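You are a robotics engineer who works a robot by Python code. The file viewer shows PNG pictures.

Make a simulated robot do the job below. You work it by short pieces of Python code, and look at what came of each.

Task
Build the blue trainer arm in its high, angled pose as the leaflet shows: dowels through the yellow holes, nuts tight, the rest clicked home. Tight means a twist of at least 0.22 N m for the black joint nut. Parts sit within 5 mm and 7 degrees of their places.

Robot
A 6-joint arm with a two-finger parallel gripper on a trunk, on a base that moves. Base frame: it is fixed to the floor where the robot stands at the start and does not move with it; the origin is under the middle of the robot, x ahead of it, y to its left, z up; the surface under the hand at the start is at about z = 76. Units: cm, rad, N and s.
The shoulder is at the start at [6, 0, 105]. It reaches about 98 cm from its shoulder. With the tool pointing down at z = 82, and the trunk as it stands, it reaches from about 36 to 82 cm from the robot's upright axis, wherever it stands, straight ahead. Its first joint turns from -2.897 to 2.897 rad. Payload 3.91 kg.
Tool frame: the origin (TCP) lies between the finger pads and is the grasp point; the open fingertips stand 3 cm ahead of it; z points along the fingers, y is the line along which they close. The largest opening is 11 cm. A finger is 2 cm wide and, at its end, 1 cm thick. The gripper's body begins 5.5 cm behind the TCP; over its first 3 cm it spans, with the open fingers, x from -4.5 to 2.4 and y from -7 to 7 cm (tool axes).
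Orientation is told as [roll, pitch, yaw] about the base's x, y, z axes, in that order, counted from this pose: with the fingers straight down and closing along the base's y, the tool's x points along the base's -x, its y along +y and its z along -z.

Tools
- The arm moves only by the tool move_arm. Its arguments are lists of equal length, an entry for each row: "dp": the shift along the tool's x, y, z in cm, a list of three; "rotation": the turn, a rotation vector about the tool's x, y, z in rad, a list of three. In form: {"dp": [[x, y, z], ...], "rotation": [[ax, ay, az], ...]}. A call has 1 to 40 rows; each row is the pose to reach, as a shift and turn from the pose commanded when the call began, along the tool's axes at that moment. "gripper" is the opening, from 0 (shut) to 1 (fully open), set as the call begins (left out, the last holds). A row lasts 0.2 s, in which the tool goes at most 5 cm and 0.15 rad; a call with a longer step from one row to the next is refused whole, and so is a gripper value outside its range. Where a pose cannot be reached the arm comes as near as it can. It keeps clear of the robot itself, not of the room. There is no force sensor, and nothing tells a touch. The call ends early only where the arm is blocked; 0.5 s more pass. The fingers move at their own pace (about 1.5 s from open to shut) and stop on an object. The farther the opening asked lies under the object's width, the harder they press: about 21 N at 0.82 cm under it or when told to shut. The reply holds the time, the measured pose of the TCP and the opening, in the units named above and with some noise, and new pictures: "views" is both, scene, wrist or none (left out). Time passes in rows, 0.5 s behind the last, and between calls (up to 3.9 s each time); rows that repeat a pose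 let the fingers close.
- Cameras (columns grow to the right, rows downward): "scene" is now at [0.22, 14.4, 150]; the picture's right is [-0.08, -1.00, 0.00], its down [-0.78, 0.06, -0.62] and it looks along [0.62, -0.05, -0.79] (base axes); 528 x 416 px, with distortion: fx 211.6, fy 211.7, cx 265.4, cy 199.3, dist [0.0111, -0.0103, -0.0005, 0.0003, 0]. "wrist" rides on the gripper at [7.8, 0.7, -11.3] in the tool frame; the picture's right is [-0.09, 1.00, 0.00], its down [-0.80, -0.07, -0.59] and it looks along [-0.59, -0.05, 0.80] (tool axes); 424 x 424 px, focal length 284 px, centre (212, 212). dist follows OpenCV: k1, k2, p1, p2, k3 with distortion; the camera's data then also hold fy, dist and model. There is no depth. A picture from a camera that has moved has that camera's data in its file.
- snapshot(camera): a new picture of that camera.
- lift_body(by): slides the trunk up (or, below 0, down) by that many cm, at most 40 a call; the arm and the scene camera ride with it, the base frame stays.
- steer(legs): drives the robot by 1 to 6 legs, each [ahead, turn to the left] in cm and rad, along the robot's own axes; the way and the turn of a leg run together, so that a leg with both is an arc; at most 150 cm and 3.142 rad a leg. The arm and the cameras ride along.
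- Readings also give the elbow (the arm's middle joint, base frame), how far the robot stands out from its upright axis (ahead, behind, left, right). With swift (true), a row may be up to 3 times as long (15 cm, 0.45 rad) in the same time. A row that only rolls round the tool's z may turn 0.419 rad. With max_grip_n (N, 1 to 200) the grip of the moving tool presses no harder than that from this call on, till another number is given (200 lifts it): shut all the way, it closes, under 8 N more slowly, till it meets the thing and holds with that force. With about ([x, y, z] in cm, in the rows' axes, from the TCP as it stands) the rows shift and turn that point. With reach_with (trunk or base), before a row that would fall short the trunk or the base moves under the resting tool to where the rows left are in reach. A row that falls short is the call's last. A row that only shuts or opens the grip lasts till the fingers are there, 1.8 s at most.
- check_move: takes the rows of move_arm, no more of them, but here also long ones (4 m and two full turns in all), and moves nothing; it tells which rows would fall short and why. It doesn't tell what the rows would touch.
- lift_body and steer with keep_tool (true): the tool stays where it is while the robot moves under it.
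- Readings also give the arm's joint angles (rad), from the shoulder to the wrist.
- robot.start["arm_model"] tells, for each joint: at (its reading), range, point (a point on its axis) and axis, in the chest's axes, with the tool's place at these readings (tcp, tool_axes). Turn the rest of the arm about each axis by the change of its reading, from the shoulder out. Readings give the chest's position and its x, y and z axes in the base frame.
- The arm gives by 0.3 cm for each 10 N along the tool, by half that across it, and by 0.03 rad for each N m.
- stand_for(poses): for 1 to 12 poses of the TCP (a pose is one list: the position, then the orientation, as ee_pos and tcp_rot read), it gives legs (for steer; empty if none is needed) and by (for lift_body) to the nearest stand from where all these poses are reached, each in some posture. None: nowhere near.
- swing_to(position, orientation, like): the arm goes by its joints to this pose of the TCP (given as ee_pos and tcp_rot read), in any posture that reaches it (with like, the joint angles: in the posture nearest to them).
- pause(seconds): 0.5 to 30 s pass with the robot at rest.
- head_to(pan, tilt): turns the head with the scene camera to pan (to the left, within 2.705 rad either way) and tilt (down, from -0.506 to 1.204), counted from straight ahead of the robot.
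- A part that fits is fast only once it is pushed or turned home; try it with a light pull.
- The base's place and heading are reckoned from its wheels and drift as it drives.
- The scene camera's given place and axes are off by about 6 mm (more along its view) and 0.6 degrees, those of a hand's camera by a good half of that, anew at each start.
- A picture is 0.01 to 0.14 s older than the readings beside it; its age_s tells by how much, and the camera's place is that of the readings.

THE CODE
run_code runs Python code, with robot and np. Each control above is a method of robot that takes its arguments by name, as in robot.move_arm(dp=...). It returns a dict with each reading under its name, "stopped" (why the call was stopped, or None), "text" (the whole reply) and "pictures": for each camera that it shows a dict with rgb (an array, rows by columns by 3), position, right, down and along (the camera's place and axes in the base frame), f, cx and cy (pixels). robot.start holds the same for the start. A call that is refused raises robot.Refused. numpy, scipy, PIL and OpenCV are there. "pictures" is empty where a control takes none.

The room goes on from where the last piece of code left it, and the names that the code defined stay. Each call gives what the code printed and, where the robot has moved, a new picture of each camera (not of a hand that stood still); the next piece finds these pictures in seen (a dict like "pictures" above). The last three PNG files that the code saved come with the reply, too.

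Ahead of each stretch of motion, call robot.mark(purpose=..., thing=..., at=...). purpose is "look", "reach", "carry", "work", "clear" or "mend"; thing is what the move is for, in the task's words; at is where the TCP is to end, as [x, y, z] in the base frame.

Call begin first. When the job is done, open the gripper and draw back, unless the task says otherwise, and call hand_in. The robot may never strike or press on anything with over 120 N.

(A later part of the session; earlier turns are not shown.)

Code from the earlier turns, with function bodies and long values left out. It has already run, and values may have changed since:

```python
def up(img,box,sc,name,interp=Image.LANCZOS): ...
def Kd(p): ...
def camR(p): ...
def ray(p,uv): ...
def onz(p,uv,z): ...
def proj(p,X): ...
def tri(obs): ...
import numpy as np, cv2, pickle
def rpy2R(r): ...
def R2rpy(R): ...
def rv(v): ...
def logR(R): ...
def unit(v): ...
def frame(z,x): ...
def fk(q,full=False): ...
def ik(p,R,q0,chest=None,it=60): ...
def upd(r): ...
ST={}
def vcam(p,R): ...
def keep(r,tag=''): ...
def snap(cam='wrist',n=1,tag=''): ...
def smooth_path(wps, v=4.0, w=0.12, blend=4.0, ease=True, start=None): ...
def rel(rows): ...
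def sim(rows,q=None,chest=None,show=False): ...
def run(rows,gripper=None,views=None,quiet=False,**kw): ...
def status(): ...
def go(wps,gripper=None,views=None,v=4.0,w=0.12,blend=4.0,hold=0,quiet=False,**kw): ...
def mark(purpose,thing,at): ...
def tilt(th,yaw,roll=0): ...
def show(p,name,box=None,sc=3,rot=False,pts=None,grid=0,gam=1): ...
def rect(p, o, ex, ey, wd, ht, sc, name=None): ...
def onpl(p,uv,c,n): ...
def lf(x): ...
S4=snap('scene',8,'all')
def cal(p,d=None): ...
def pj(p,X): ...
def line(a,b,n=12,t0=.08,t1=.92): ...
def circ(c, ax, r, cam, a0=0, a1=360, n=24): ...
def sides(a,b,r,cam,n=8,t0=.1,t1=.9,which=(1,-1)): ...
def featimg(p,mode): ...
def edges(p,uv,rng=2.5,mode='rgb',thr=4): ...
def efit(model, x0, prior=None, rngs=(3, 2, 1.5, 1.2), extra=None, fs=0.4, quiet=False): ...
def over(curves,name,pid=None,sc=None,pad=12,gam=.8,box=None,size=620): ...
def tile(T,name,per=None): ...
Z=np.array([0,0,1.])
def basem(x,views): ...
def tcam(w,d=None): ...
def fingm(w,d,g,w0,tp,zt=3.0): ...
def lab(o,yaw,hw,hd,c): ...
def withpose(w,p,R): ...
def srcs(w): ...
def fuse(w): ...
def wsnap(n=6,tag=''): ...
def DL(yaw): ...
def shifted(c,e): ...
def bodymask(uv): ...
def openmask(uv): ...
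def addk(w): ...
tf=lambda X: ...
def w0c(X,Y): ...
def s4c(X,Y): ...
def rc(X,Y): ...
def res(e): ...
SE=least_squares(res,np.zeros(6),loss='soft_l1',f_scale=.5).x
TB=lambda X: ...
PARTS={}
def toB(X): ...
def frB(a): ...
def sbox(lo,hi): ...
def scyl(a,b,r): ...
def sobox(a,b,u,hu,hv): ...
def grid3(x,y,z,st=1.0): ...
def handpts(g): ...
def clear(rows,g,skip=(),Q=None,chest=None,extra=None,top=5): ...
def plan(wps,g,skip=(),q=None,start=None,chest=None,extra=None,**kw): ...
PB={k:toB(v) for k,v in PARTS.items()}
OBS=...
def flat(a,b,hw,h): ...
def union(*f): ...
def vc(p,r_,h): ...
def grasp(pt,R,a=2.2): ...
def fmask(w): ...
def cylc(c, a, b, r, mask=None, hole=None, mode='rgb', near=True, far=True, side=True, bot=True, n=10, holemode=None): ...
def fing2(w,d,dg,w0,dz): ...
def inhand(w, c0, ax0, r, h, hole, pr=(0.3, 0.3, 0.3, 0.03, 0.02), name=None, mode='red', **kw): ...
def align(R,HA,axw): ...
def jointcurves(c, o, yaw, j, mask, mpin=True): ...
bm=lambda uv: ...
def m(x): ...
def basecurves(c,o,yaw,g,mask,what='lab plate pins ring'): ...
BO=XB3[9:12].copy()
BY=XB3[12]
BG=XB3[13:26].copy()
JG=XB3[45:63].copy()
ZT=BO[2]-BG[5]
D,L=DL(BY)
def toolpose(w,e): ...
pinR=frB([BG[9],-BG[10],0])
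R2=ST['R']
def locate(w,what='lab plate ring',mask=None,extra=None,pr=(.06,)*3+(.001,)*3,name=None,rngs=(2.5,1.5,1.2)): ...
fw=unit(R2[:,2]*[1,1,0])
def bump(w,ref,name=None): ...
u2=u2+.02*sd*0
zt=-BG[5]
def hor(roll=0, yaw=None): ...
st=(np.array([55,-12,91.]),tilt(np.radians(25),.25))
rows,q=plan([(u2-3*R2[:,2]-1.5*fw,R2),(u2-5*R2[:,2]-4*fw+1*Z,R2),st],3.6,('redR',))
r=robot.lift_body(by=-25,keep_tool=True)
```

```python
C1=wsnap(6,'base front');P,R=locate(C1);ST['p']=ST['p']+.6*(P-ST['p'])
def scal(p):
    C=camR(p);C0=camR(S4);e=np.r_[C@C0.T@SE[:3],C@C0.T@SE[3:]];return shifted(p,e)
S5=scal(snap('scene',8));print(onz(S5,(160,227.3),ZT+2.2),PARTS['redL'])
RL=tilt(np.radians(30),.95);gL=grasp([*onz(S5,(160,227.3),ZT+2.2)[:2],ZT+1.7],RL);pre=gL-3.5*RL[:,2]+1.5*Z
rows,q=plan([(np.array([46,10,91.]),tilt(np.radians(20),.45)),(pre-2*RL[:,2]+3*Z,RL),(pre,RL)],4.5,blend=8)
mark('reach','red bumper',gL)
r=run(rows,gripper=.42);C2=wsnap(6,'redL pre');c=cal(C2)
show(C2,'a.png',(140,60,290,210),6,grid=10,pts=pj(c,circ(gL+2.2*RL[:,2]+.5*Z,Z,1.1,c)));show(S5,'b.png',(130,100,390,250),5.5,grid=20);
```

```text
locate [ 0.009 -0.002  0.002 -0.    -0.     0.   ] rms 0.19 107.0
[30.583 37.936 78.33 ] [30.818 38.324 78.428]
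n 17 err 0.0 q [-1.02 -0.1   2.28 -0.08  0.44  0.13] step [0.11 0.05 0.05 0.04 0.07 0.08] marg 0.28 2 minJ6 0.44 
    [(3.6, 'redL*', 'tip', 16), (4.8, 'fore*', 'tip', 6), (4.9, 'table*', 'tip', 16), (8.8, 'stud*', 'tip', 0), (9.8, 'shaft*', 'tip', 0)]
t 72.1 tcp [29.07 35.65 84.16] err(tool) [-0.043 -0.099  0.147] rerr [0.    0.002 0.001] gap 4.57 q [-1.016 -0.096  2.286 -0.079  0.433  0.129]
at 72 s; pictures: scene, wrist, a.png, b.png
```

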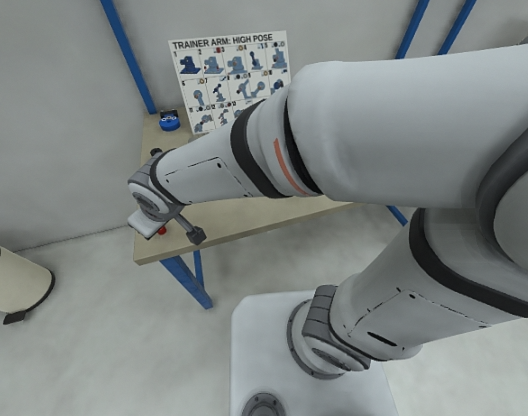

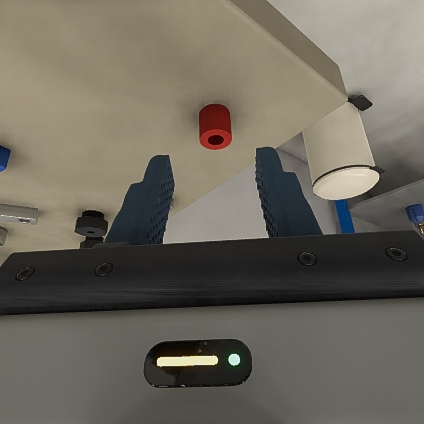

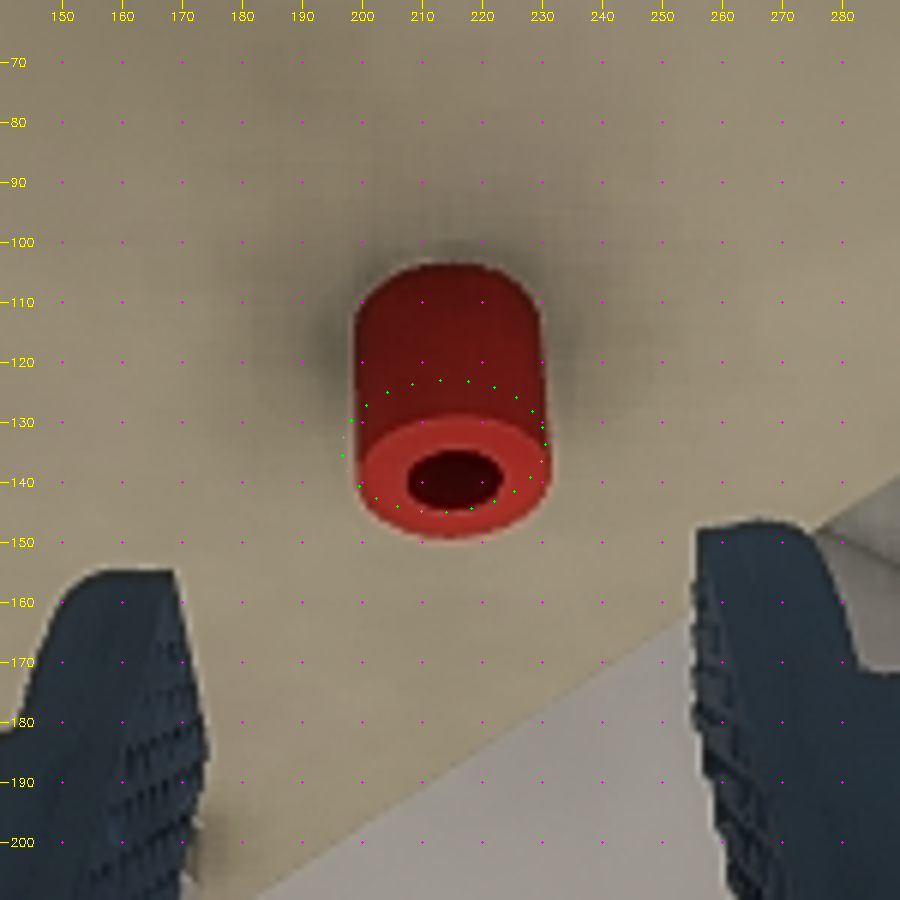

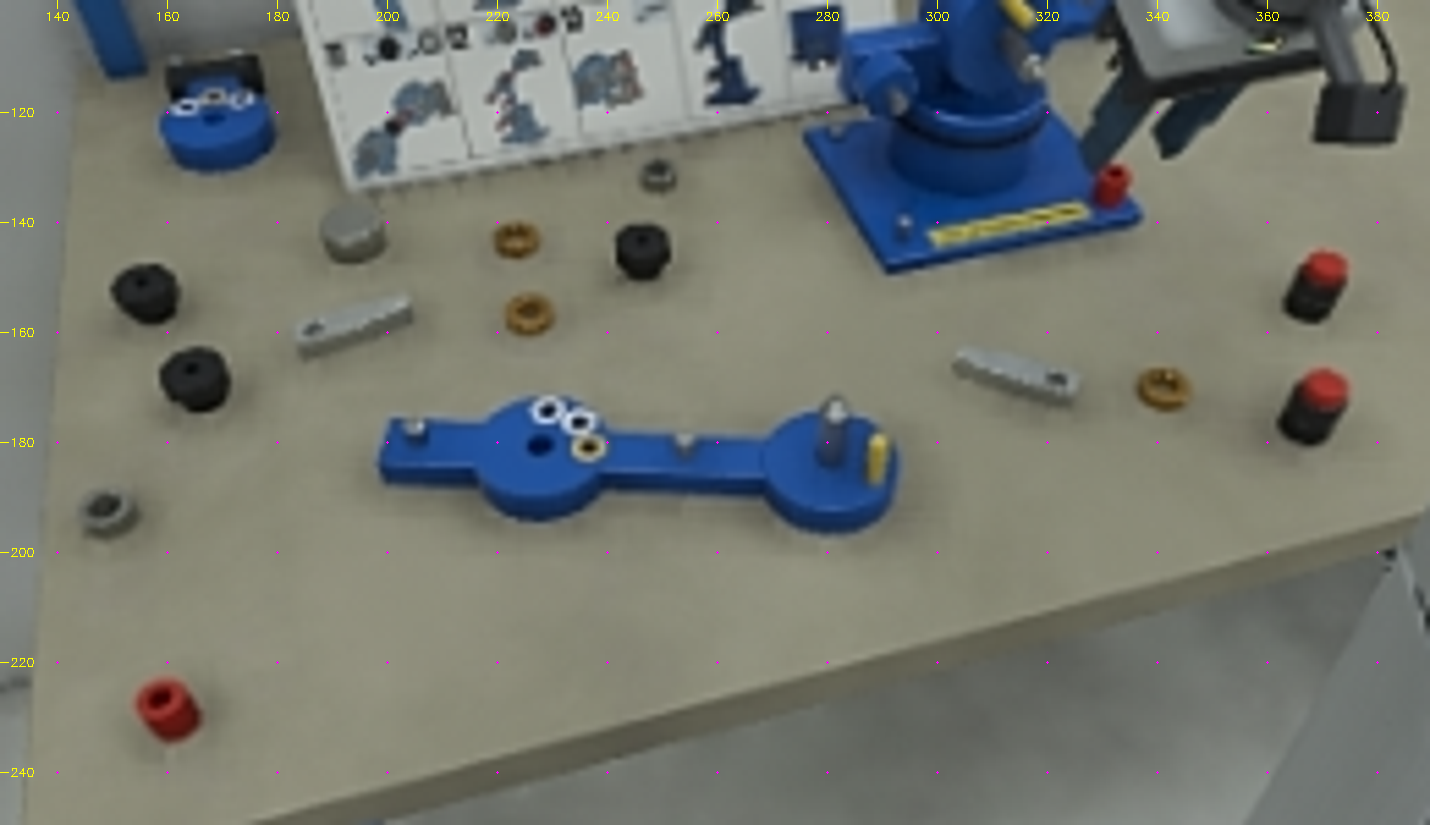

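```python
def fitcyl(w,uv,r,h,hole,mode='rgb',name=None,zsd=.05,**kw):
    c=cal(w);X=onz(c,uv,ZT+h);mk=fmask(w)
    f=lambda x:cylc(c,x,x+h*Z,r,mk,hole,mode=mode,n=14,**kw)
    x=efit(f,[X[0],X[1],ZT],[1,1,zsd],rngs=(3,2,1.5,1.2))
    if name:over(f(x),name,pad=20)
    return x
X=fitcyl(C2,(215.4,139.3),1.096,2.16,.52,'red',zsd=.3)
gL=grasp([X[0],X[1],ZT+1.72],RL)-.5*(C2['P']-C2['cp'])
mark('reach','red bumper',gL)
r=go([(gL-1.5*RL[:,2]+.3*Z,RL),(gL,RL)],v=2.5,blend=1,gripper=.33)
r=run([(gL,RL)],gripper=0)
C3=wsnap(6,'redL held')
HC,HA=inhand(C3,C3['Rt'].T@(X-C3['P']),C3['Rt'].T@Z,1.096,2.16,.52,name='a.png');print(C3['Rt'].T@(X-C3['P']))
R3=align(tilt(np.radians(30),-.1),HA,Z);pinL=frB([BG[9],BG[10],0]);tL=pinL-R3@HC
rows,q=plan([(gL+10*Z,RL),(tL+8*Z-7*D,R3),(tL+3.5*Z-.7*D,R3),(tL+2.3*Z,R3)],2.2,('redL',),blend=7)
```

```text
fit [31.113 38.784 75.815] 
 sd [0.03  0.038 0.04 ] rms 0.22 n 77 / 78
t 73.3 tcp [30.48 37.96 79.76] err(tool) [-0.038  0.018  0.093] rerr [0.    0.002 0.001] gap 3.64 q [-1.011  0.04   2.281 -0.103  0.3    0.15 ]
t 74.1 tcp [30.48 37.95 79.75] err(tool) [-0.026  0.012  0.098] rerr [0.    0.002 0.001] gap 2.04 q [-1.011  0.04   2.281 -0.103  0.3    0.152]
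fit [ 1.046 -0.009  3.675  0.004 -0.   ] 
 sd [0.019 0.009 0.036 0.006 0.006] rms 0.35 n 76 / 78
[1.032 0.027 3.885]
n 19 err 0.0 q [ 0.01  0.25  1.89 -0.1   0.48  0.17] step [0.1  0.09 0.05 0.02 0.1  0.04] marg 0.28 2 minJ6 0.3 
    [(2.1, 'table*', 'tip', 0), (2.9, 'plate*', 'tip', 18), (3.1, 'mpin*', 'finger', 18), (3.1, 'stud', 'body', 18), (3.3, 'dowel', 'body', 18)]
at 74 s; pictures: scene, wrist, a.png
```

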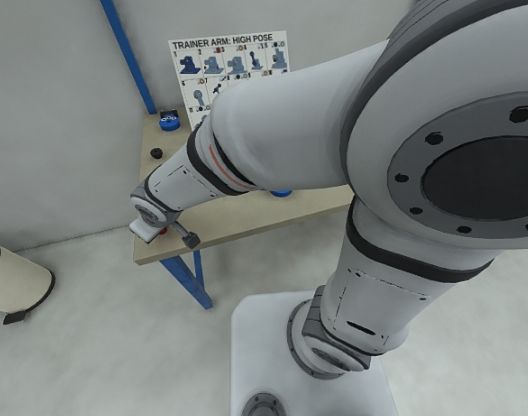

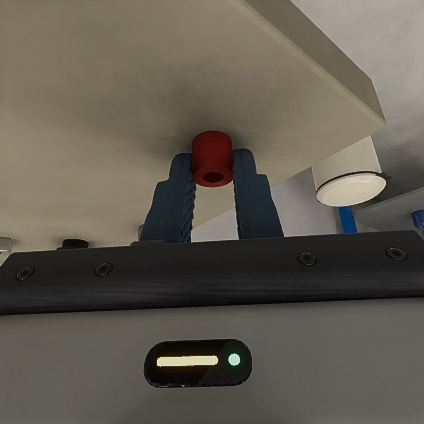

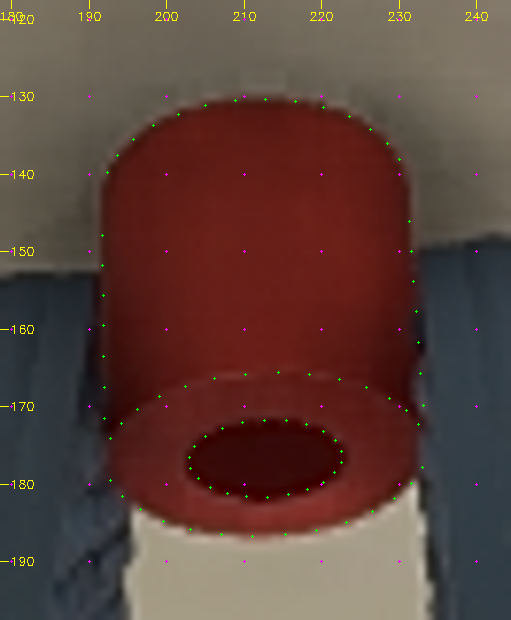

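```python
mark('carry','red bumper',tL)
r=run(rows);C4=wsnap(6,'above pinL')
bm2=lambda uv:1.-((uv[:,0]>188)&(uv[:,0]<236)&(uv[:,1]>126))
HC,HA=inhand(C4,HC,HA,1.096,2.16,.52)
P,R=locate(C4,'lab plate ring pinsL',mask=bm2,name='a.png');print(toB(P+R@HC),R@HA,P-ST['p'])
```

```text
t 78.4 tcp [63.01 -1.6  83.1 ] err(tool) [ 0.017 -0.121  0.16 ] rerr [-0.001 -0.    -0.007] gap 2.04 q [ 0.01   0.253  1.895 -0.096  0.469  0.159]
fit [ 1.116 -0.011  3.522 -0.001  0.005] 
 sd [0.021 0.009 0.037 0.006 0.006] rms 0.35 n 78 / 78
locate [-0.025  0.127 -0.025 -0.001 -0.001 -0.001] rms 0.17 109.0
[0.393 7.662 2.278] [-0.003  0.007  1.   ] [ 0.021  0.023 -0.121]
at 78 s; pictures: scene, wrist, a.png
```

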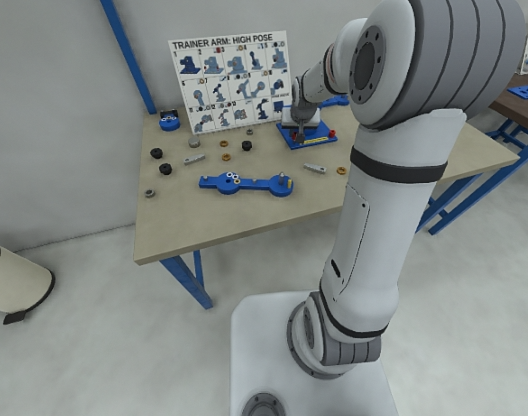

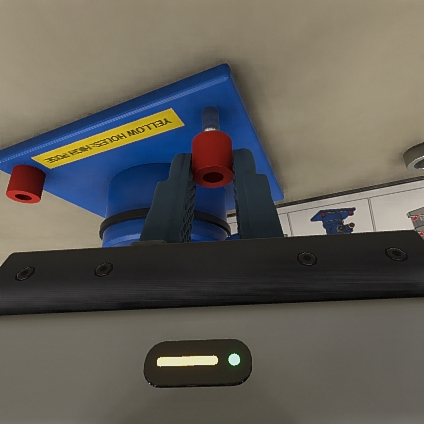

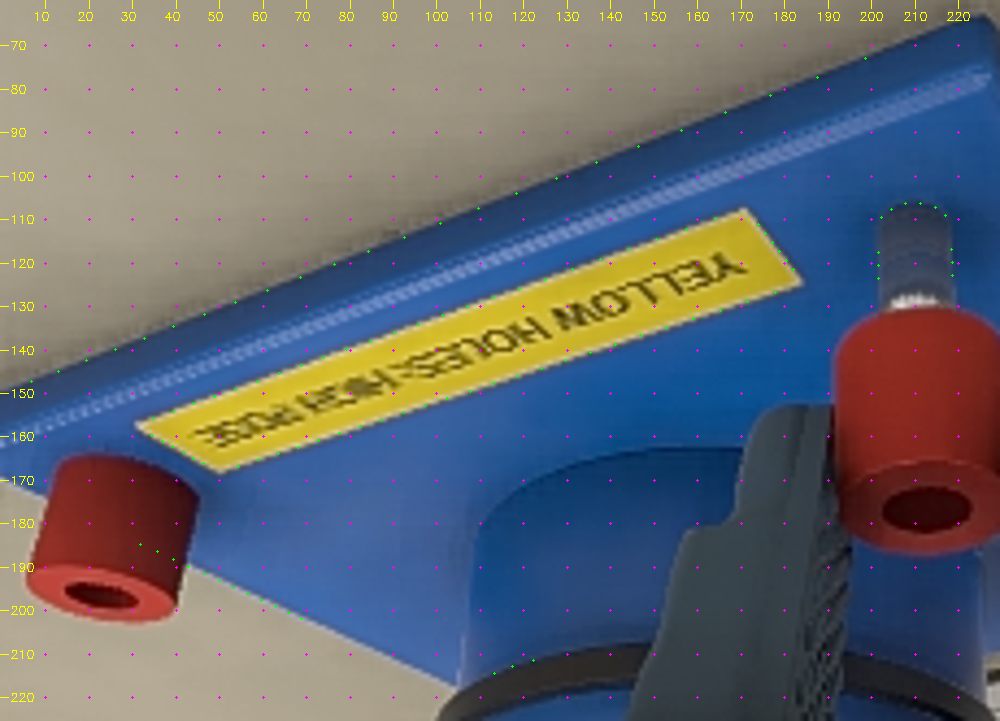

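```python
HC=np.array([1.08,-.01,3.6]);tL=ST['p']+pinL-(P+R@HC);R3=ST['R'];fw=unit(R3[:,2]*[1,1,0])
mark('work','red bumper',tL)
r=run([(tL+h*Z+max(0,-h)*.2*fw,R3) for h in(1.8,1.4,1.,.6,.25,-.05,-.35,-.35)]);C5=wsnap(6);bump(C5,pinL)
r=run([(tL-.1*Z,R3),(tL,R3)],gripper=.26)
edge=np.array([1,0,3.]);tp=pinL+2.18*Z-R3@edge;print(tp-tL)
r=go([(tL+1.2*Z,R3),(tp+.9*Z,R3)],v=1.5,blend=.5)
r=run([(tp+.7*Z,R3)],gripper=0)
r=run([(tp+h*Z+max(0,-h)*.2*fw,R3) for h in(.3,0,-.35,-.7,-.7)]);C6=wsnap(6);P,R=locate(C6,mask=bm2);print(P-ST['p'])
show(C6,'a.png',(150,90,290,210),7,grid=10,gam=.8);
```

```text
t 80.1 tcp [63.12 -1.59 80.82] err(tool) [-0.13  -0.079 -0.1  ] rerr [-0.001 -0.001 -0.004] gap 2.04 q [ 0.01   0.284  1.922 -0.106  0.41   0.169]
locate [-0.057  0.078  0.01  -0.002 -0.002 -0.   ] rms 0.14 88.0
tcp-cmd [0.003 0.031 0.178] bumper height,r,side [-0.019  1.094  0.01 ]
t 81.0 tcp [63.18 -1.52 80.88] err(tool) [-0.091 -0.003  0.212] rerr [ 0.004 -0.002  0.003] gap 2.83 q [ 0.009  0.281  1.923 -0.12   0.414  0.19 ]
[ 0.258 -0.014  1.502]
t 82.2 tcp [63.29 -1.47 83.29] err(tool) [0.038 0.046 0.128] rerr [0.004 0.002 0.004] gap 2.83 q [ 0.009  0.257  1.883 -0.105  0.476  0.175]
t 83.0 tcp [63.28 -1.48 83.22] err(tool) [-0.019  0.035  0.011] rerr [ 0.006 -0.002  0.004] gap 0.01 q [ 0.009  0.26   1.885 -0.106  0.473  0.175]
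t 84.1 tcp [63.32 -1.46 82.33] err(tool) [-0.187  0.059 -0.481] rerr [ 0.    -0.007  0.003] gap 0.01 q [ 0.009  0.271  1.899 -0.112  0.447  0.183]
locate [-0.067  0.06  -0.016 -0.002 -0.001 -0.001] rms 0.16 101.0
[-0.198  0.059  0.598]
at 84 s; pictures: scene, wrist, a.png
```

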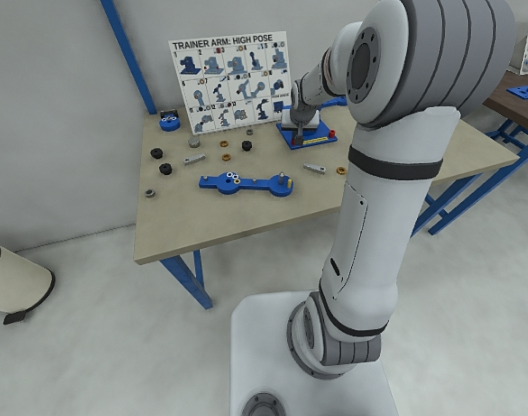

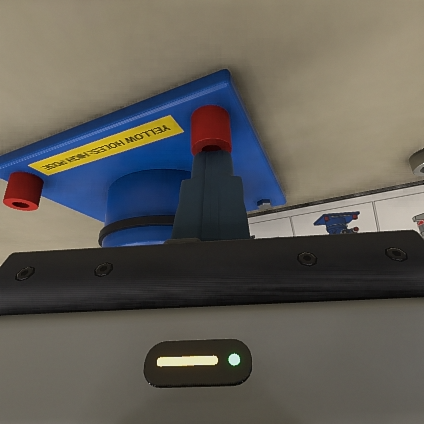

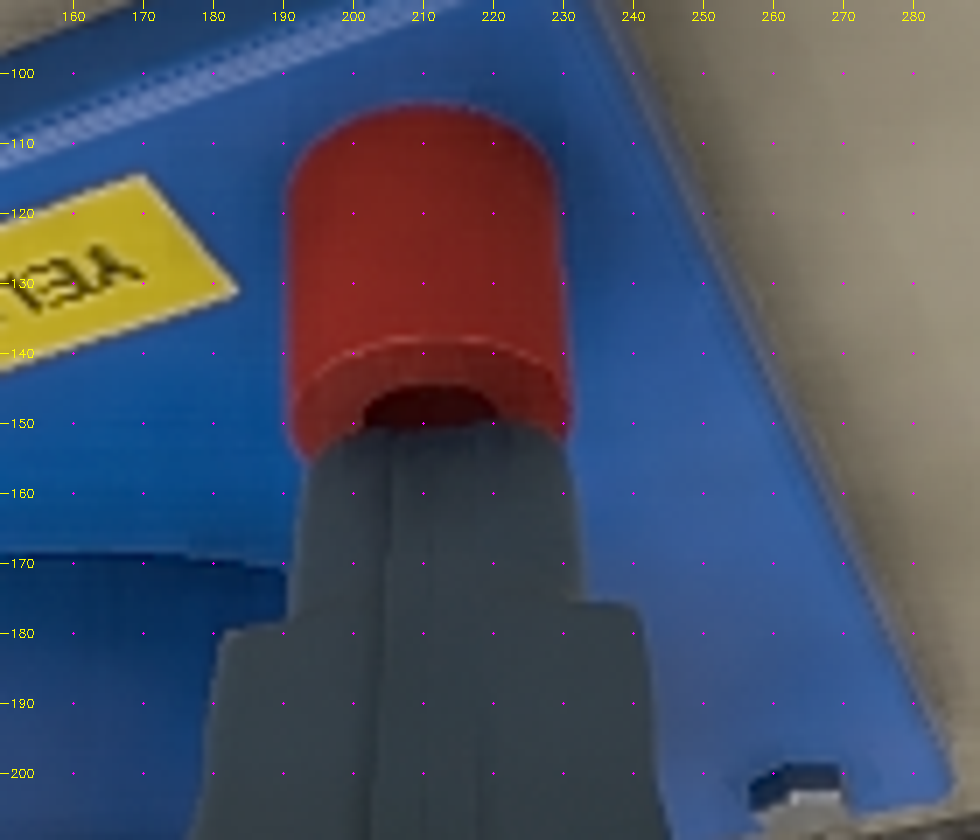

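```python
def bump(w,ref,name=None,h0=None):
    P,R=locate(w,mask=lambda uv:1.-((uv[:,0]>188)&(uv[:,0]<236)&(uv[:,1]>120)));c=shifted(cal(w),w['e'])
    f=lambda x:cylc(c,ref+x[0]*Z+x[2]*np.cross(Z,fw),ref+(x[0]+2.16)*Z+x[2]*np.cross(Z,fw),x[1],bodymask,.52,mode='red',n=14)
    best=None
    for h in (0,.25,.5):
        x=efit(f,[h,1.1,0],[.5,.02,.1],rngs=(3,2,1.5),quiet=True);n=sum(k[2].sum() for k in efit.M);sc=(np.abs(efit.r[:-3])<.5).sum()-(len(efit.r)-3-n)
        if best is None or sc>best[0]:best=(sc,x)
    x=best[1];print('tcp-cmd',P-ST['p'],'bumper height,r,side',x)
    if name:over(f(x),name,pad=30,size=900)
mark('work','red bumper',tL+.4*Z)
r=run([(tp-.2*Z,R3),(tp+.4*Z,R3)])
r=run([(tp+.4*Z,R3)],gripper=.27)
r=go([(tL+1.0*Z,R3),(tL+.15*Z,R3)],v=1.2,blend=.4)
r=run([(tL+.15*Z,R3)],gripper=0,max_grip_n=1)
r=run([(tL+h*Z,R3) for h in(.22,.3,.4,.5)]);C7=wsnap(6);bump(C7,pinL,'a.png')
```

```text
t 85.1 tcp [63.29 -1.44 82.95] err(tool) [-0.04   0.076 -0.012] rerr [ 0.003 -0.002  0.001] gap 0.01 q [ 0.009  0.262  1.89  -0.108  0.464  0.178]
t 86.0 tcp [63.3  -1.44 82.94] err(tool) [-0.043  0.077  0.002] rerr [ 0.003 -0.002  0.001] gap 2.98 q [ 0.009  0.264  1.89  -0.108  0.464  0.178]
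t 86.8 tcp [63.2  -1.46 81.08] err(tool) [-0.128  0.058  0.176] rerr [ 0.003 -0.001  0.003] gap 2.98 q [ 0.009  0.281  1.92  -0.12   0.419  0.192]
t 88.6 tcp [62.97 -1.45 81.05] err(tool) [0.086 0.045 0.087] rerr [ 0.003 -0.001  0.003] gap 2.14 q [ 0.009  0.278  1.922 -0.122  0.419  0.194]
t 89.7 tcp [63.08 -1.4  81.5 ] err(tool) [-0.055  0.106  0.053] rerr [ 0.003 -0.001  0.003] gap 2.12 q [ 0.009  0.274  1.918 -0.12   0.426  0.19 ]
locate [-0.1    0.08  -0.08  -0.001 -0.001 -0.   ] rms 0.15 92.0
tcp-cmd [-0.019  0.062 -0.093] bumper height,r,side [0.305 1.095 0.035]
at 90 s; pictures: scene, wrist, a.png
```

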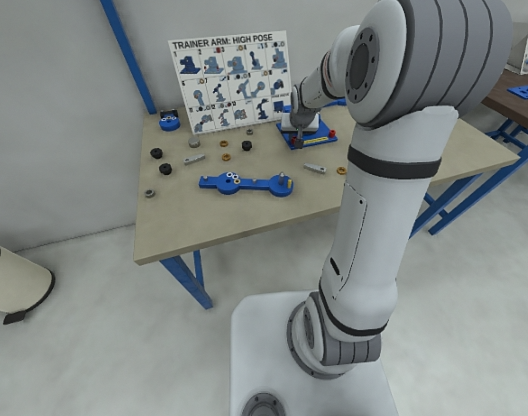

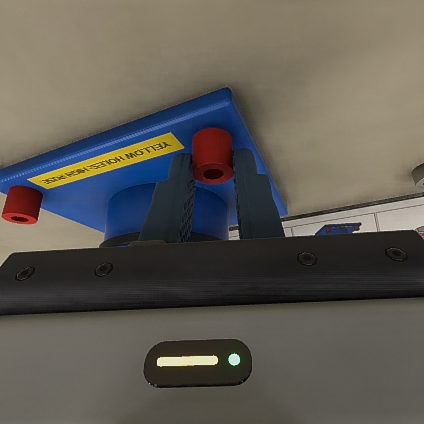

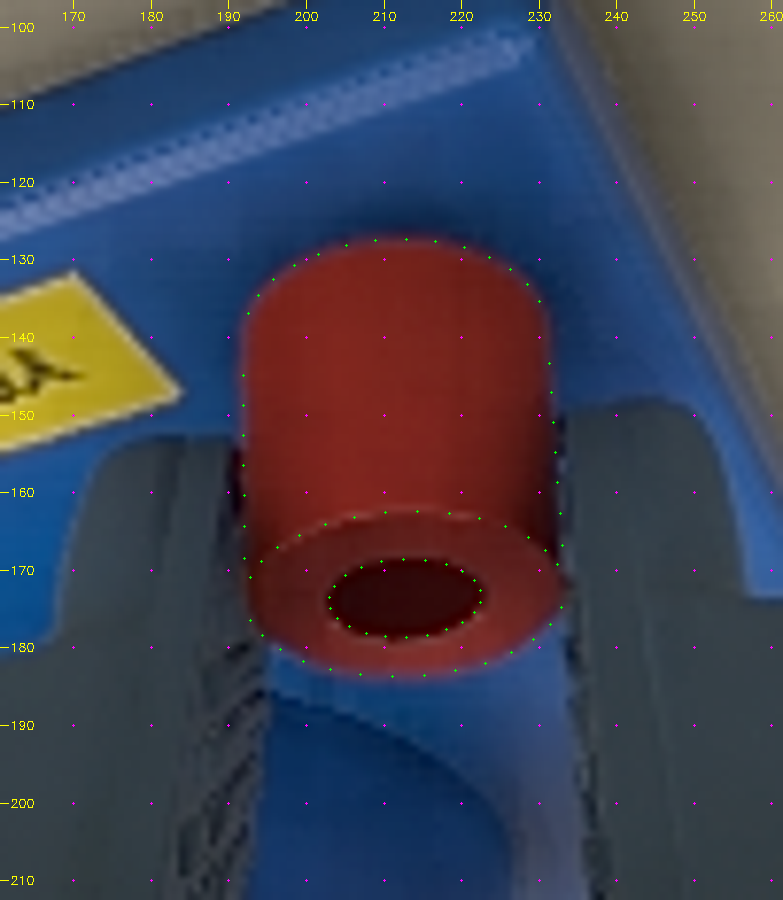

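```python
uL=tL+.15*Z
mark('mend','red bumper',uL)
rows=[(uL+h*Z,R3) for h in(.4,1.0,2.0,2.9,3.1,2.6,1.9,1.3,.8,.3)]+[(uL+h*Z+max(0,-h)*.2*fw,R3) for h in(-.1,-.55,-.55,-.55,-.2,-.05)]
r=run(rows,max_grip_n=200)
OBS['redL']=scyl([.49,7.6,0],[.49,7.6,2.2],1.1)
mark('clear','red bumper',uL-5*R3[:,2])
r=run([(ST['p'],ST['R'])],gripper=.42)
Rw=tilt(0,-.6);gw=np.array([*PARTS['washA'][:2],ZT+3.05])
rows,q=plan([(uL-3*R3[:,2]-1.5*fw,R3),(uL-5*R3[:,2]-5*fw+1*Z,R3),(gw+6*Z+[1,2,0],tilt(.05,-.55)),(gw+3.5*Z,Rw)],4.6,('redL',))
mark('reach','brass washer',gw)
r=run(rows);C8=wsnap(6,'washA pre')
X=fitcyl(C8,pj(cal(C8),[[*PARTS['washA'][:2],ZT+.75]])[0],1.49,.75,.825,name='a.png',zsd=.3,side=False,near=False)
```

```text
t 93.1 tcp [63.2  -1.47 81.08] err(tool) [-0.145  0.048  0.128] rerr [ 0.003 -0.003  0.   ] gap 2.06 q [ 0.009  0.279  1.92  -0.124  0.417  0.195]
t 93.9 tcp [63.05 -1.52 80.91] err(tool) [ 0.065 -0.016  0.203] rerr [ 0.003 -0.001  0.   ] gap 4.67 q [ 0.007  0.281  1.922 -0.126  0.415  0.195]
n 11 err 0.0 q [0.34 0.21 1.88 0.   1.05 0.26] step [0.05 0.09 0.06 0.03 0.1  0.02] marg 0.52 2 minJ6 0.42 
    [(1.8, 'plate*', 'tip', 0), (2.8, 'table*', 'tip', 0), (3.1, 'jawA*', 'tip', 10), (3.1, 'washA*', 'tip', 10), (3.2, 'motA*', 'finger', 10)]
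t 96.5 tcp [ 49.48 -15.11  82.59] err(tool) [0.005 0.025 0.09 ] rerr [-0.003  0.003 -0.002] gap 4.67 q [0.335 0.215 1.881 0.002 1.047 0.26 ]
fit [ 49.603 -15.124  76.019] 
 sd [0.021 0.019 0.063] rms 0.46 n 49 / 50
at 97 s; pictures: scene, wrist, a.png
```

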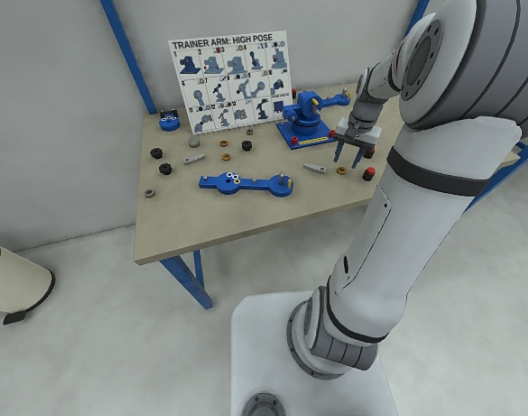

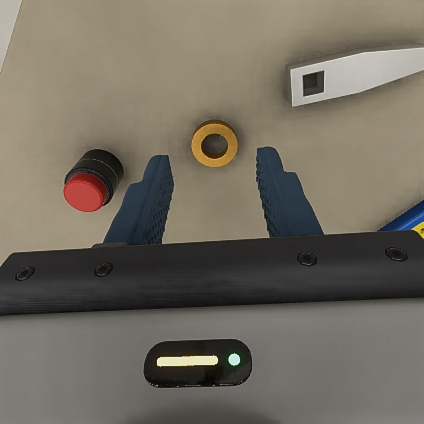

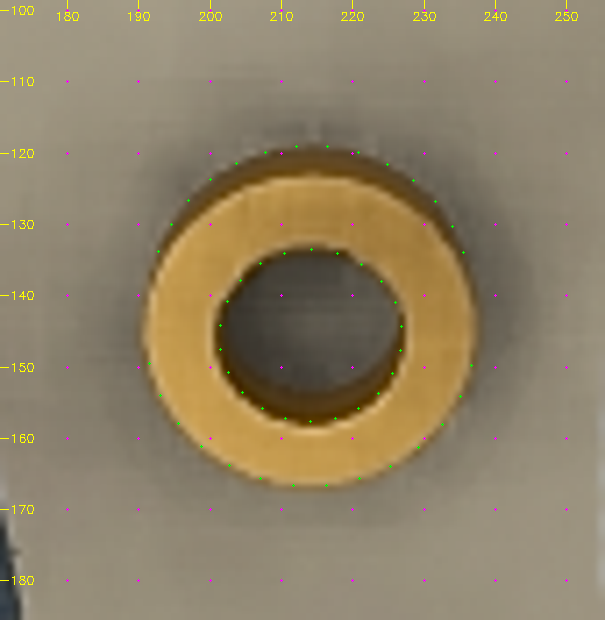

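```python
ZT=76.09
def bias(w): return w['P']-w['cp']
print(bias(C8));gw=np.array([49.57,-15.12,ZT+3.06])-bias(C8)*.8
mark('reach','brass washer',gw)
r=go([(gw,Rw)],v=1.8,gripper=.38)
r=run([(gw,Rw)],gripper=0);C9=wsnap(6,'washA held');print(C9['P'])
HC,HA=inhand(C9,np.array([0,0,C9['P'][2]-ZT]),-Z,1.5,.75,.84,pr=(.3,.3,.05,.01,.01),name='a.png',mode='rgb',side=False,near=False)
sh=frB([JG[2],JG[0],JG[1]]);Rh=hor(0);ts=sh-Rh@HC
rows,q=plan([(gw+7*Z,Rw),(ts-12*D+3.5*Z,Rh),(ts-7.5*D+1.5*Z,Rh)],3,('washA',),blend=7)
print(pj(cal(vcam(*rows[-1])),frB([[.3,0,10.31],[4.97,0,10.31],[0,0,0]])))
```

```text
[ 0.044  0.01  -0.047]
t 97.6 tcp [ 49.81 -15.16  79.13] err(tool) [-0.245  0.129  0.057] rerr [-0.002  0.003 -0.002] gap 4.11 q [0.333 0.258 1.927 0.002 0.96  0.262]
t 98.4 tcp [ 49.81 -15.16  79.14] err(tool) [-0.245  0.129  0.047] rerr [-0.002  0.003 -0.002] gap 2.87 q [0.333 0.258 1.927 0.002 0.96  0.262]
[ 49.71  -15.13   79.156]
fit [ 0.045 -0.002  3.121 -0.001 -0.002] 
 sd [0.023 0.008 0.041 0.008 0.009] rms 0.29 n 49 / 50
n 27 err 0.0 q [0.42 0.25 2.32 2.41 1.12 0.37] step [0.05 0.06 0.05 0.14 0.08 0.03] marg 0.18 2 minJ6 0.96 
    [(1.5, 'table*', 'tip', 0), (2.4, 'jawA*', 'tip', 0), (3.2, 'stud*', 'tip', 26), (3.3, 'motA*', 'finger', 0), (4.0, 'shaft*', 'tip', 26)]
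[[215.357 164.313]
 [215.366 137.389]
 [224.863 270.695]]
at 98 s; pictures: scene, wrist, a.png
```

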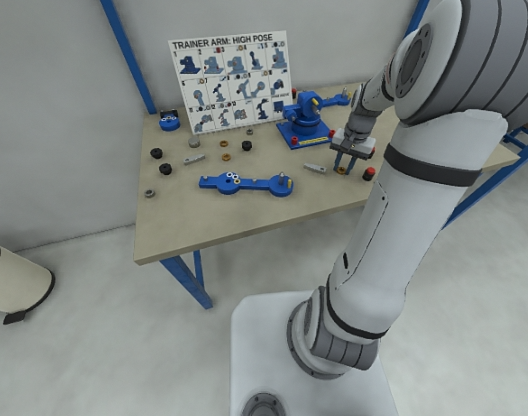

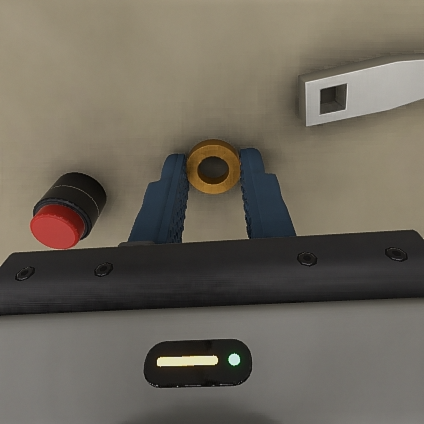

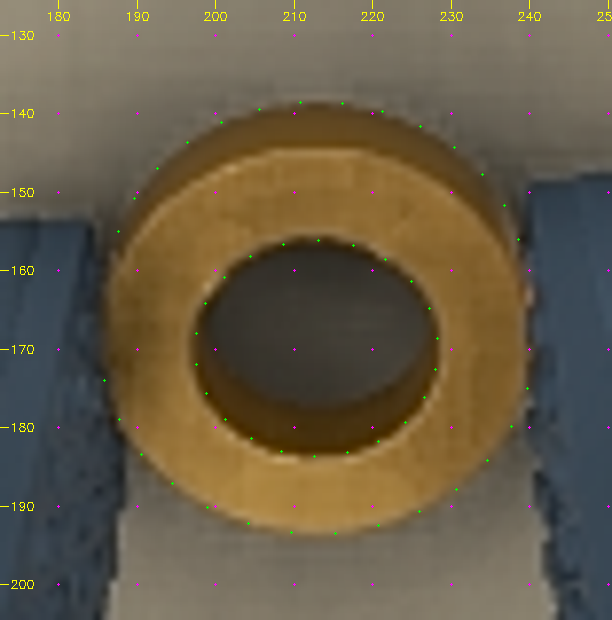

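```python
rows,q=plan([(gw+7*Z,Rw),(ts-12*D+2.5*Z,Rh),(ts-9*D,Rh)],3,('washA',),blend=7)
mark('carry','brass washer',ts)
r=run(rows);C10=wsnap(6,'washA preins');c=cal(C10)
cs=jointcurves(c,BO,BY,JG,None)
show(C10,'a.png',(140,50,300,210),7,grid=10,gam=.8,pts=pj(c,np.vstack([k[1] for k in cs])));
```

```text
n 26 err 0.0 q [0.44 0.26 2.36 2.41 1.17 0.34] step [0.04 0.06 0.05 0.14 0.08 0.04] marg 0.16 2 minJ6 0.96 
    [(1.6, 'table*', 'tip', 0), (2.5, 'jawA*', 'tip', 0), (3.3, 'motA*', 'finger', 0), (3.7, 'motA', 'house', 25), (4.6, 'stud*', 'tip', 25)]
t 104.1 tcp [ 58.32 -10.67  87.47] err(tool) [-0.034  0.034  0.197] rerr [-0.002 -0.001  0.001] gap 2.86 q [0.44  0.26  2.365 2.41  1.169 0.337]
at 104 s; pictures: scene, wrist, a.png
```

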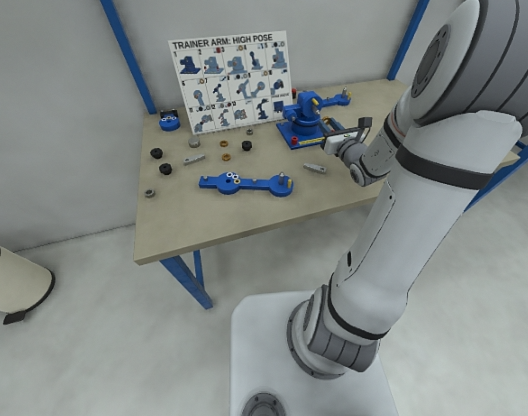

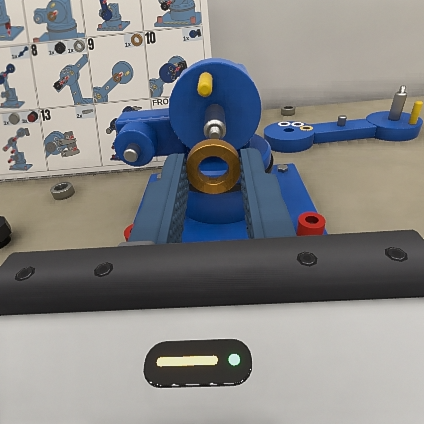

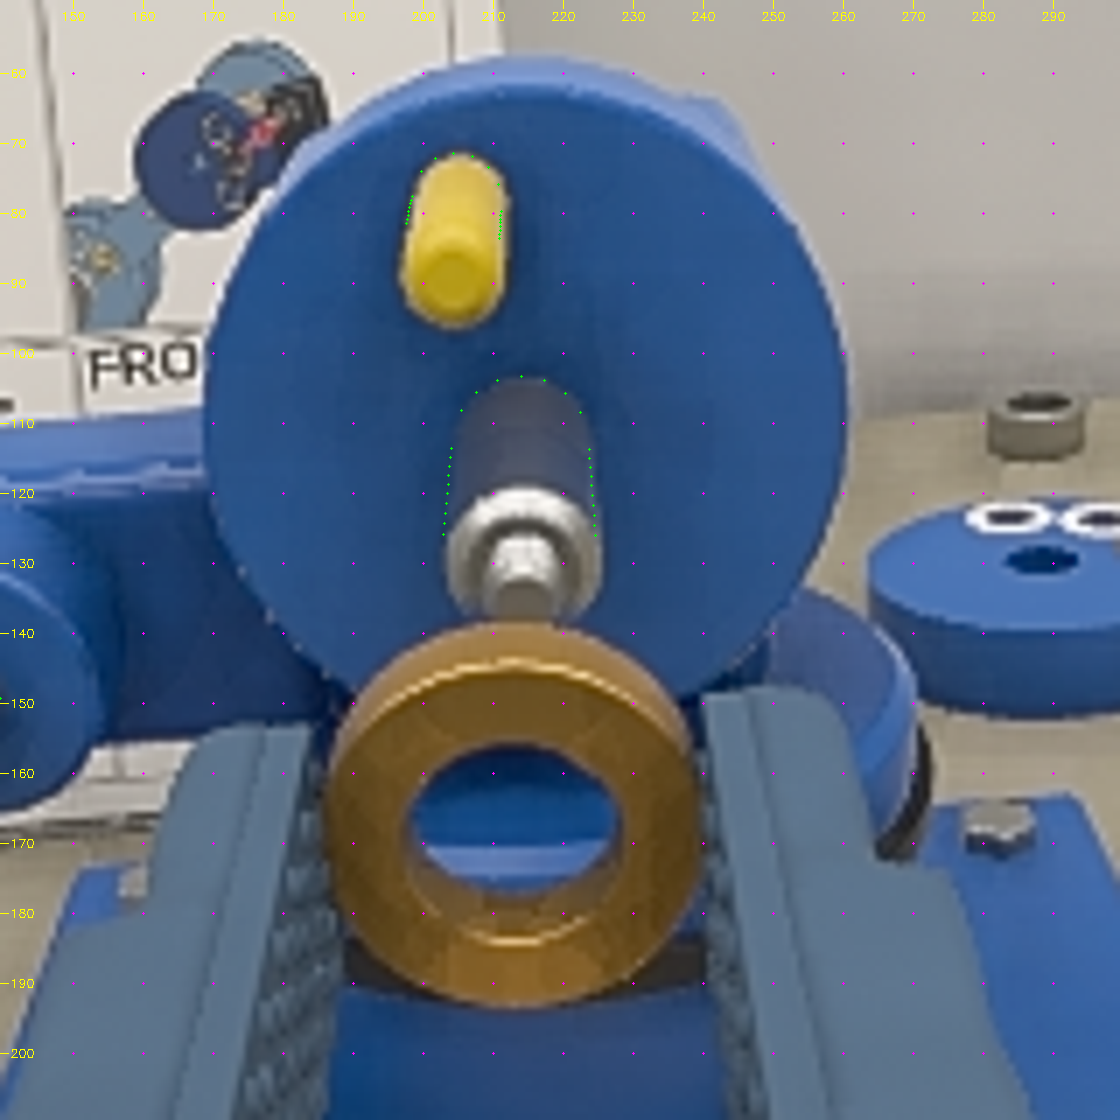

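```python
def hubcurves(c,o,ax,ang,mask,rD=3.8,rs=.795,rd=.484,Rd=2.72,ls=3.67,ld=3.05,what='disc shaft dowel',arc=(-115,115)):
    # o: centre of the face; ax: into the face (unit); ang: dowel angle from the right, anticlockwise as the robot sees it
    rt=unit(np.cross(ax,Z));upv=np.cross(rt,ax);dw=o+Rd*(np.cos(ang)*rt+np.sin(ang)*upv);out=[]
    if 'shaft' in what:out+=[(c,k,'blue',mask) for k in sides(o,o-ls*ax,rs,c,10,.1,.85)]+[(c,circ(o,ax,rs,c,-60,60,7),'blue',mask)]
    if 'dowel' in what:out+=[(c,k,'blue',mask) for k in sides(dw,dw-ld*ax,rd,c,8,.1,.75)]+[(c,circ(dw,ax,rd,c,-70,70,7),'blue',mask)]
    if 'disc' in what:out+=[(c,circ(o,ax,rD,c,*arc,40),'rgb',mask)]
    return out
def holdmask(w,pts):
    P=cv2.convexHull(pj(tcam(w),pts).astype(np.float32));f=fmask(w)
    return lambda uv:f(uv)*np.array([cv2.pointPolygonTest(P,(float(a),float(b)),True)<-2 for a,b in uv])
def cylpts(c0,ax,r,h):
    k=dict(position=np.array([9.,.3,-7]));return np.r_[circ(c0,ax,r,k),circ(c0+h*np.array(ax),ax,r,k)]
HC,HA=inhand(C10,HC,HA,1.5,.75,.84,pr=(.3,.3,.03,.02,.02),mode='rgb',side=False,near=False)
mk=holdmask(C10,cylpts(HC,HA,1.5,.75));SA=np.arctan2(JG[8]-JG[1],-(JG[7]-JG[0]));print(np.degrees(SA))
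def m(x):
    c=shifted(cal(C10),x[:6]);return hubcurves(c,sh,D,SA,mk,rD=x[6])+jointcurves(c,BO,BY,JG,mk)[-3:]+[k for k in cylc(c,pinR,pinR+2.16*Z,1.096,mk,.52,'red',bot=False,side=False,near=False)]
x=efit(m,np.r_[np.zeros(6),3.8],[.07]*3+[.001]*3+[.3]);over(m(x),'a.png',size=1200)
P,R=toolpose(C10,x[:6]);print(toB(P+R@HC),R@HA@D,P-ST['p'])
```

```text
fit [ 0.052 -0.006  3.113 -0.006  0.004] 
 sd [0.016 0.009 0.026 0.011 0.014] rms 0.34 n 50 / 50
99.84944339704411
fit [-0.07   0.032  0.045 -0.002 -0.     0.     3.771] 
 sd [0.04  0.026 0.026 0.001 0.001 0.001 0.008] rms 0.25 n 112 / 130
[-4.024  0.071 10.371] -0.99996781274427 [0.005 0.058 0.062]
at 104 s; pictures: a.png
```

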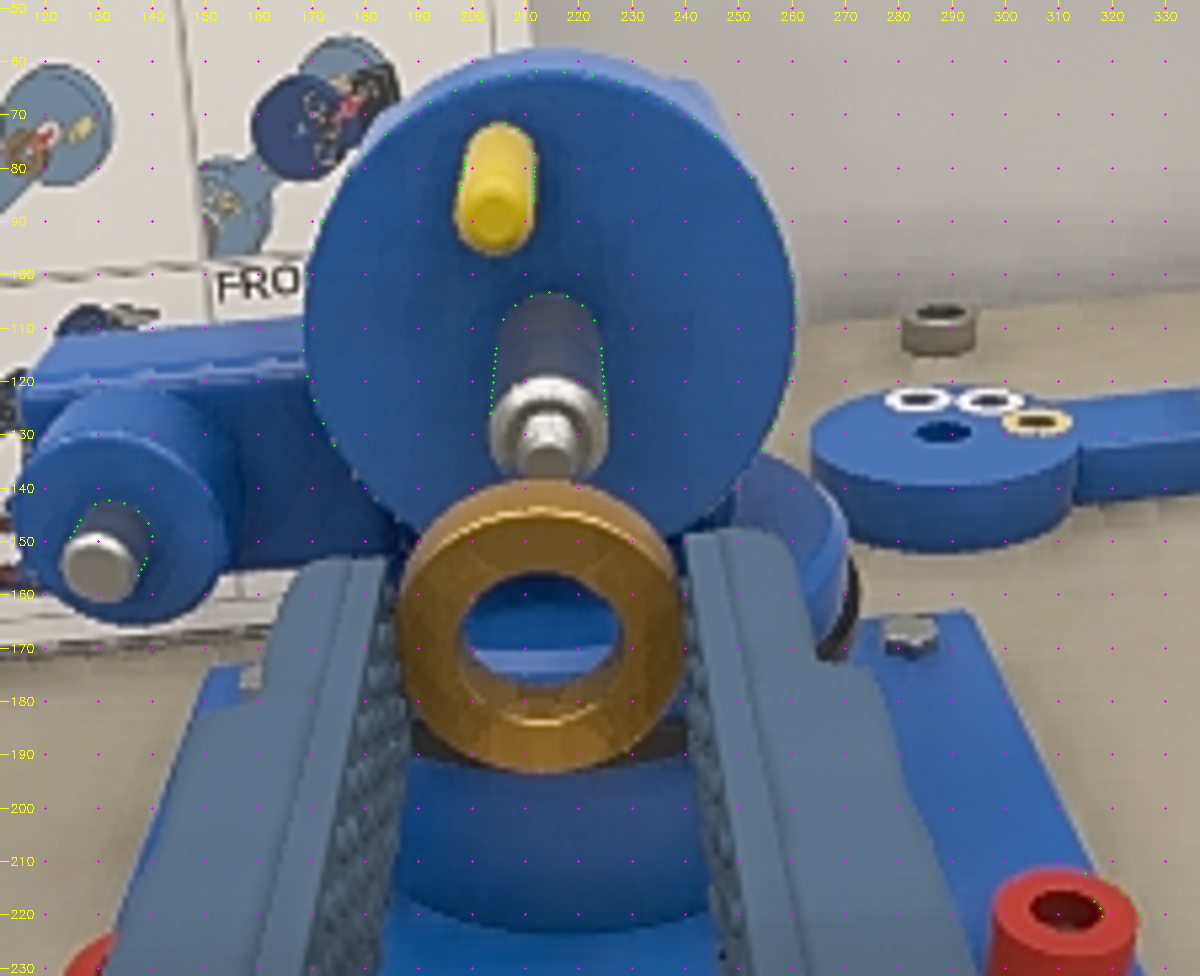

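```python
def dev(w=None):
    w=w or wsnap(1);return ST['R'].T@(w['P']-ST['p'])
ts=ST['p']+sh-(P+R@HC)
mark('work','brass washer',ts)
r=go([(ts-5.5*D,Rh),(ts-2.9*D,Rh)],v=1.5,blend=1);C11=wsnap(4);d=dev(C11);print(d)
if d[2]>-.25:
    r=run([(ts+h*D,Rh) for h in(-2.2,-1.3,-.6,-.1,.25,.45,.45)]);C12=wsnap(6);print(dev(C12))
    show(C12,'a.png',(140,70,300,230),7,grid=10,gam=.8);inhand(C12,HC,HA,1.5,.75,.84,pr=(.3,.3,.03,.02,.02),mode='rgb',side=False,near=False)
```

```text
t 105.6 tcp [64.08 -9.31 87.31] err(tool) [-0.129 -0.074  0.025] rerr [ 0.    -0.002  0.001] gap 2.86 q [0.349 0.349 2.215 2.487 1.093 0.339]
[-0.027  0.014  0.044]
t 107.2 tcp [67.04 -8.79 87.46] err(tool) [ 0.021  0.075 -0.323] rerr [ 0.    -0.002  0.001] gap 2.86 q [0.312 0.396 2.136 2.515 1.054 0.342]
[ 0.034  0.055 -0.256]
fit [-0.018  0.016  3.086 -0.022 -0.031] 
 sd [0.023 0.013 0.036 0.015 0.021] rms 0.51 n 42 / 50
at 107 s; pictures: scene, wrist, a.png
```

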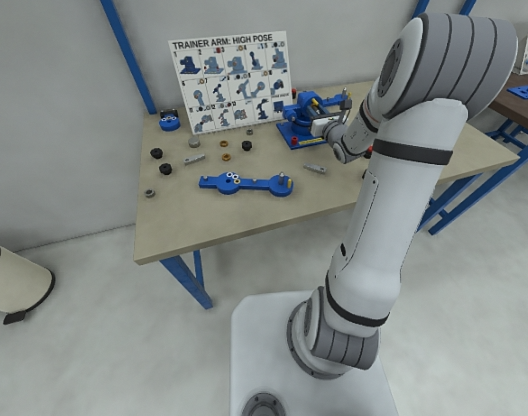

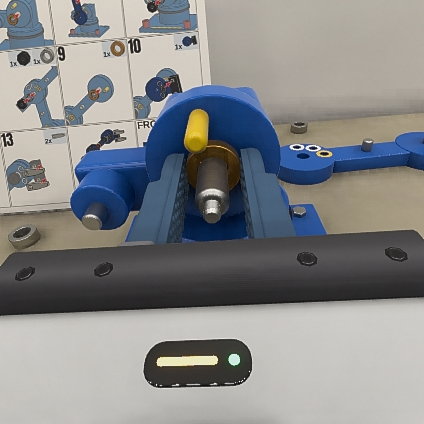

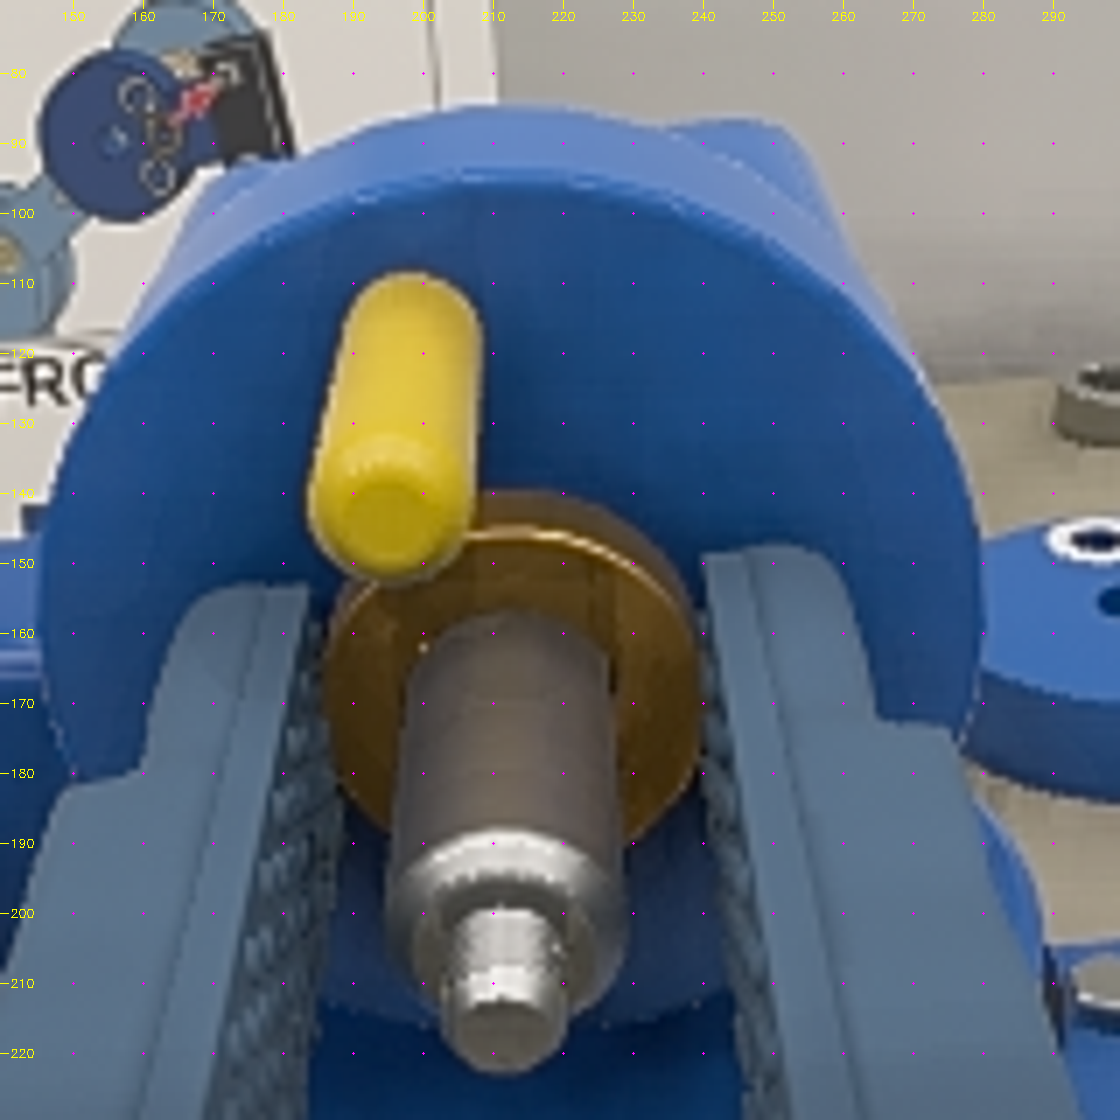

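```python
mark('work','brass washer',ts-.3*D)
r=run([(ts+.6*D,Rh),(ts+.6*D,Rh),(ts+.25*D,Rh)],quiet=True)
r=run([(ts+.2*D,Rh)]*3+[(ts+.05*D,Rh),(ts-.25*D,Rh)],max_grip_n=1);C13=wsnap(6);print(dev(C13))
a=show(C12,None,(170,100,260,230),7,grid=10,gam=.8);b=show(C13,None,(170,100,260,230),7,grid=10,gam=.8);tile([a,b],'a.png')
```

```text
t 109.5 tcp [66.74 -8.88 87.39] err(tool) [-0.049  0.096  0.064] rerr [ 0.    -0.003  0.001] gap 2.93 q [0.316 0.391 2.147 2.512 1.059 0.342]
[-0.031  0.041  0.058]
at 110 s; pictures: scene, wrist, a.png
```

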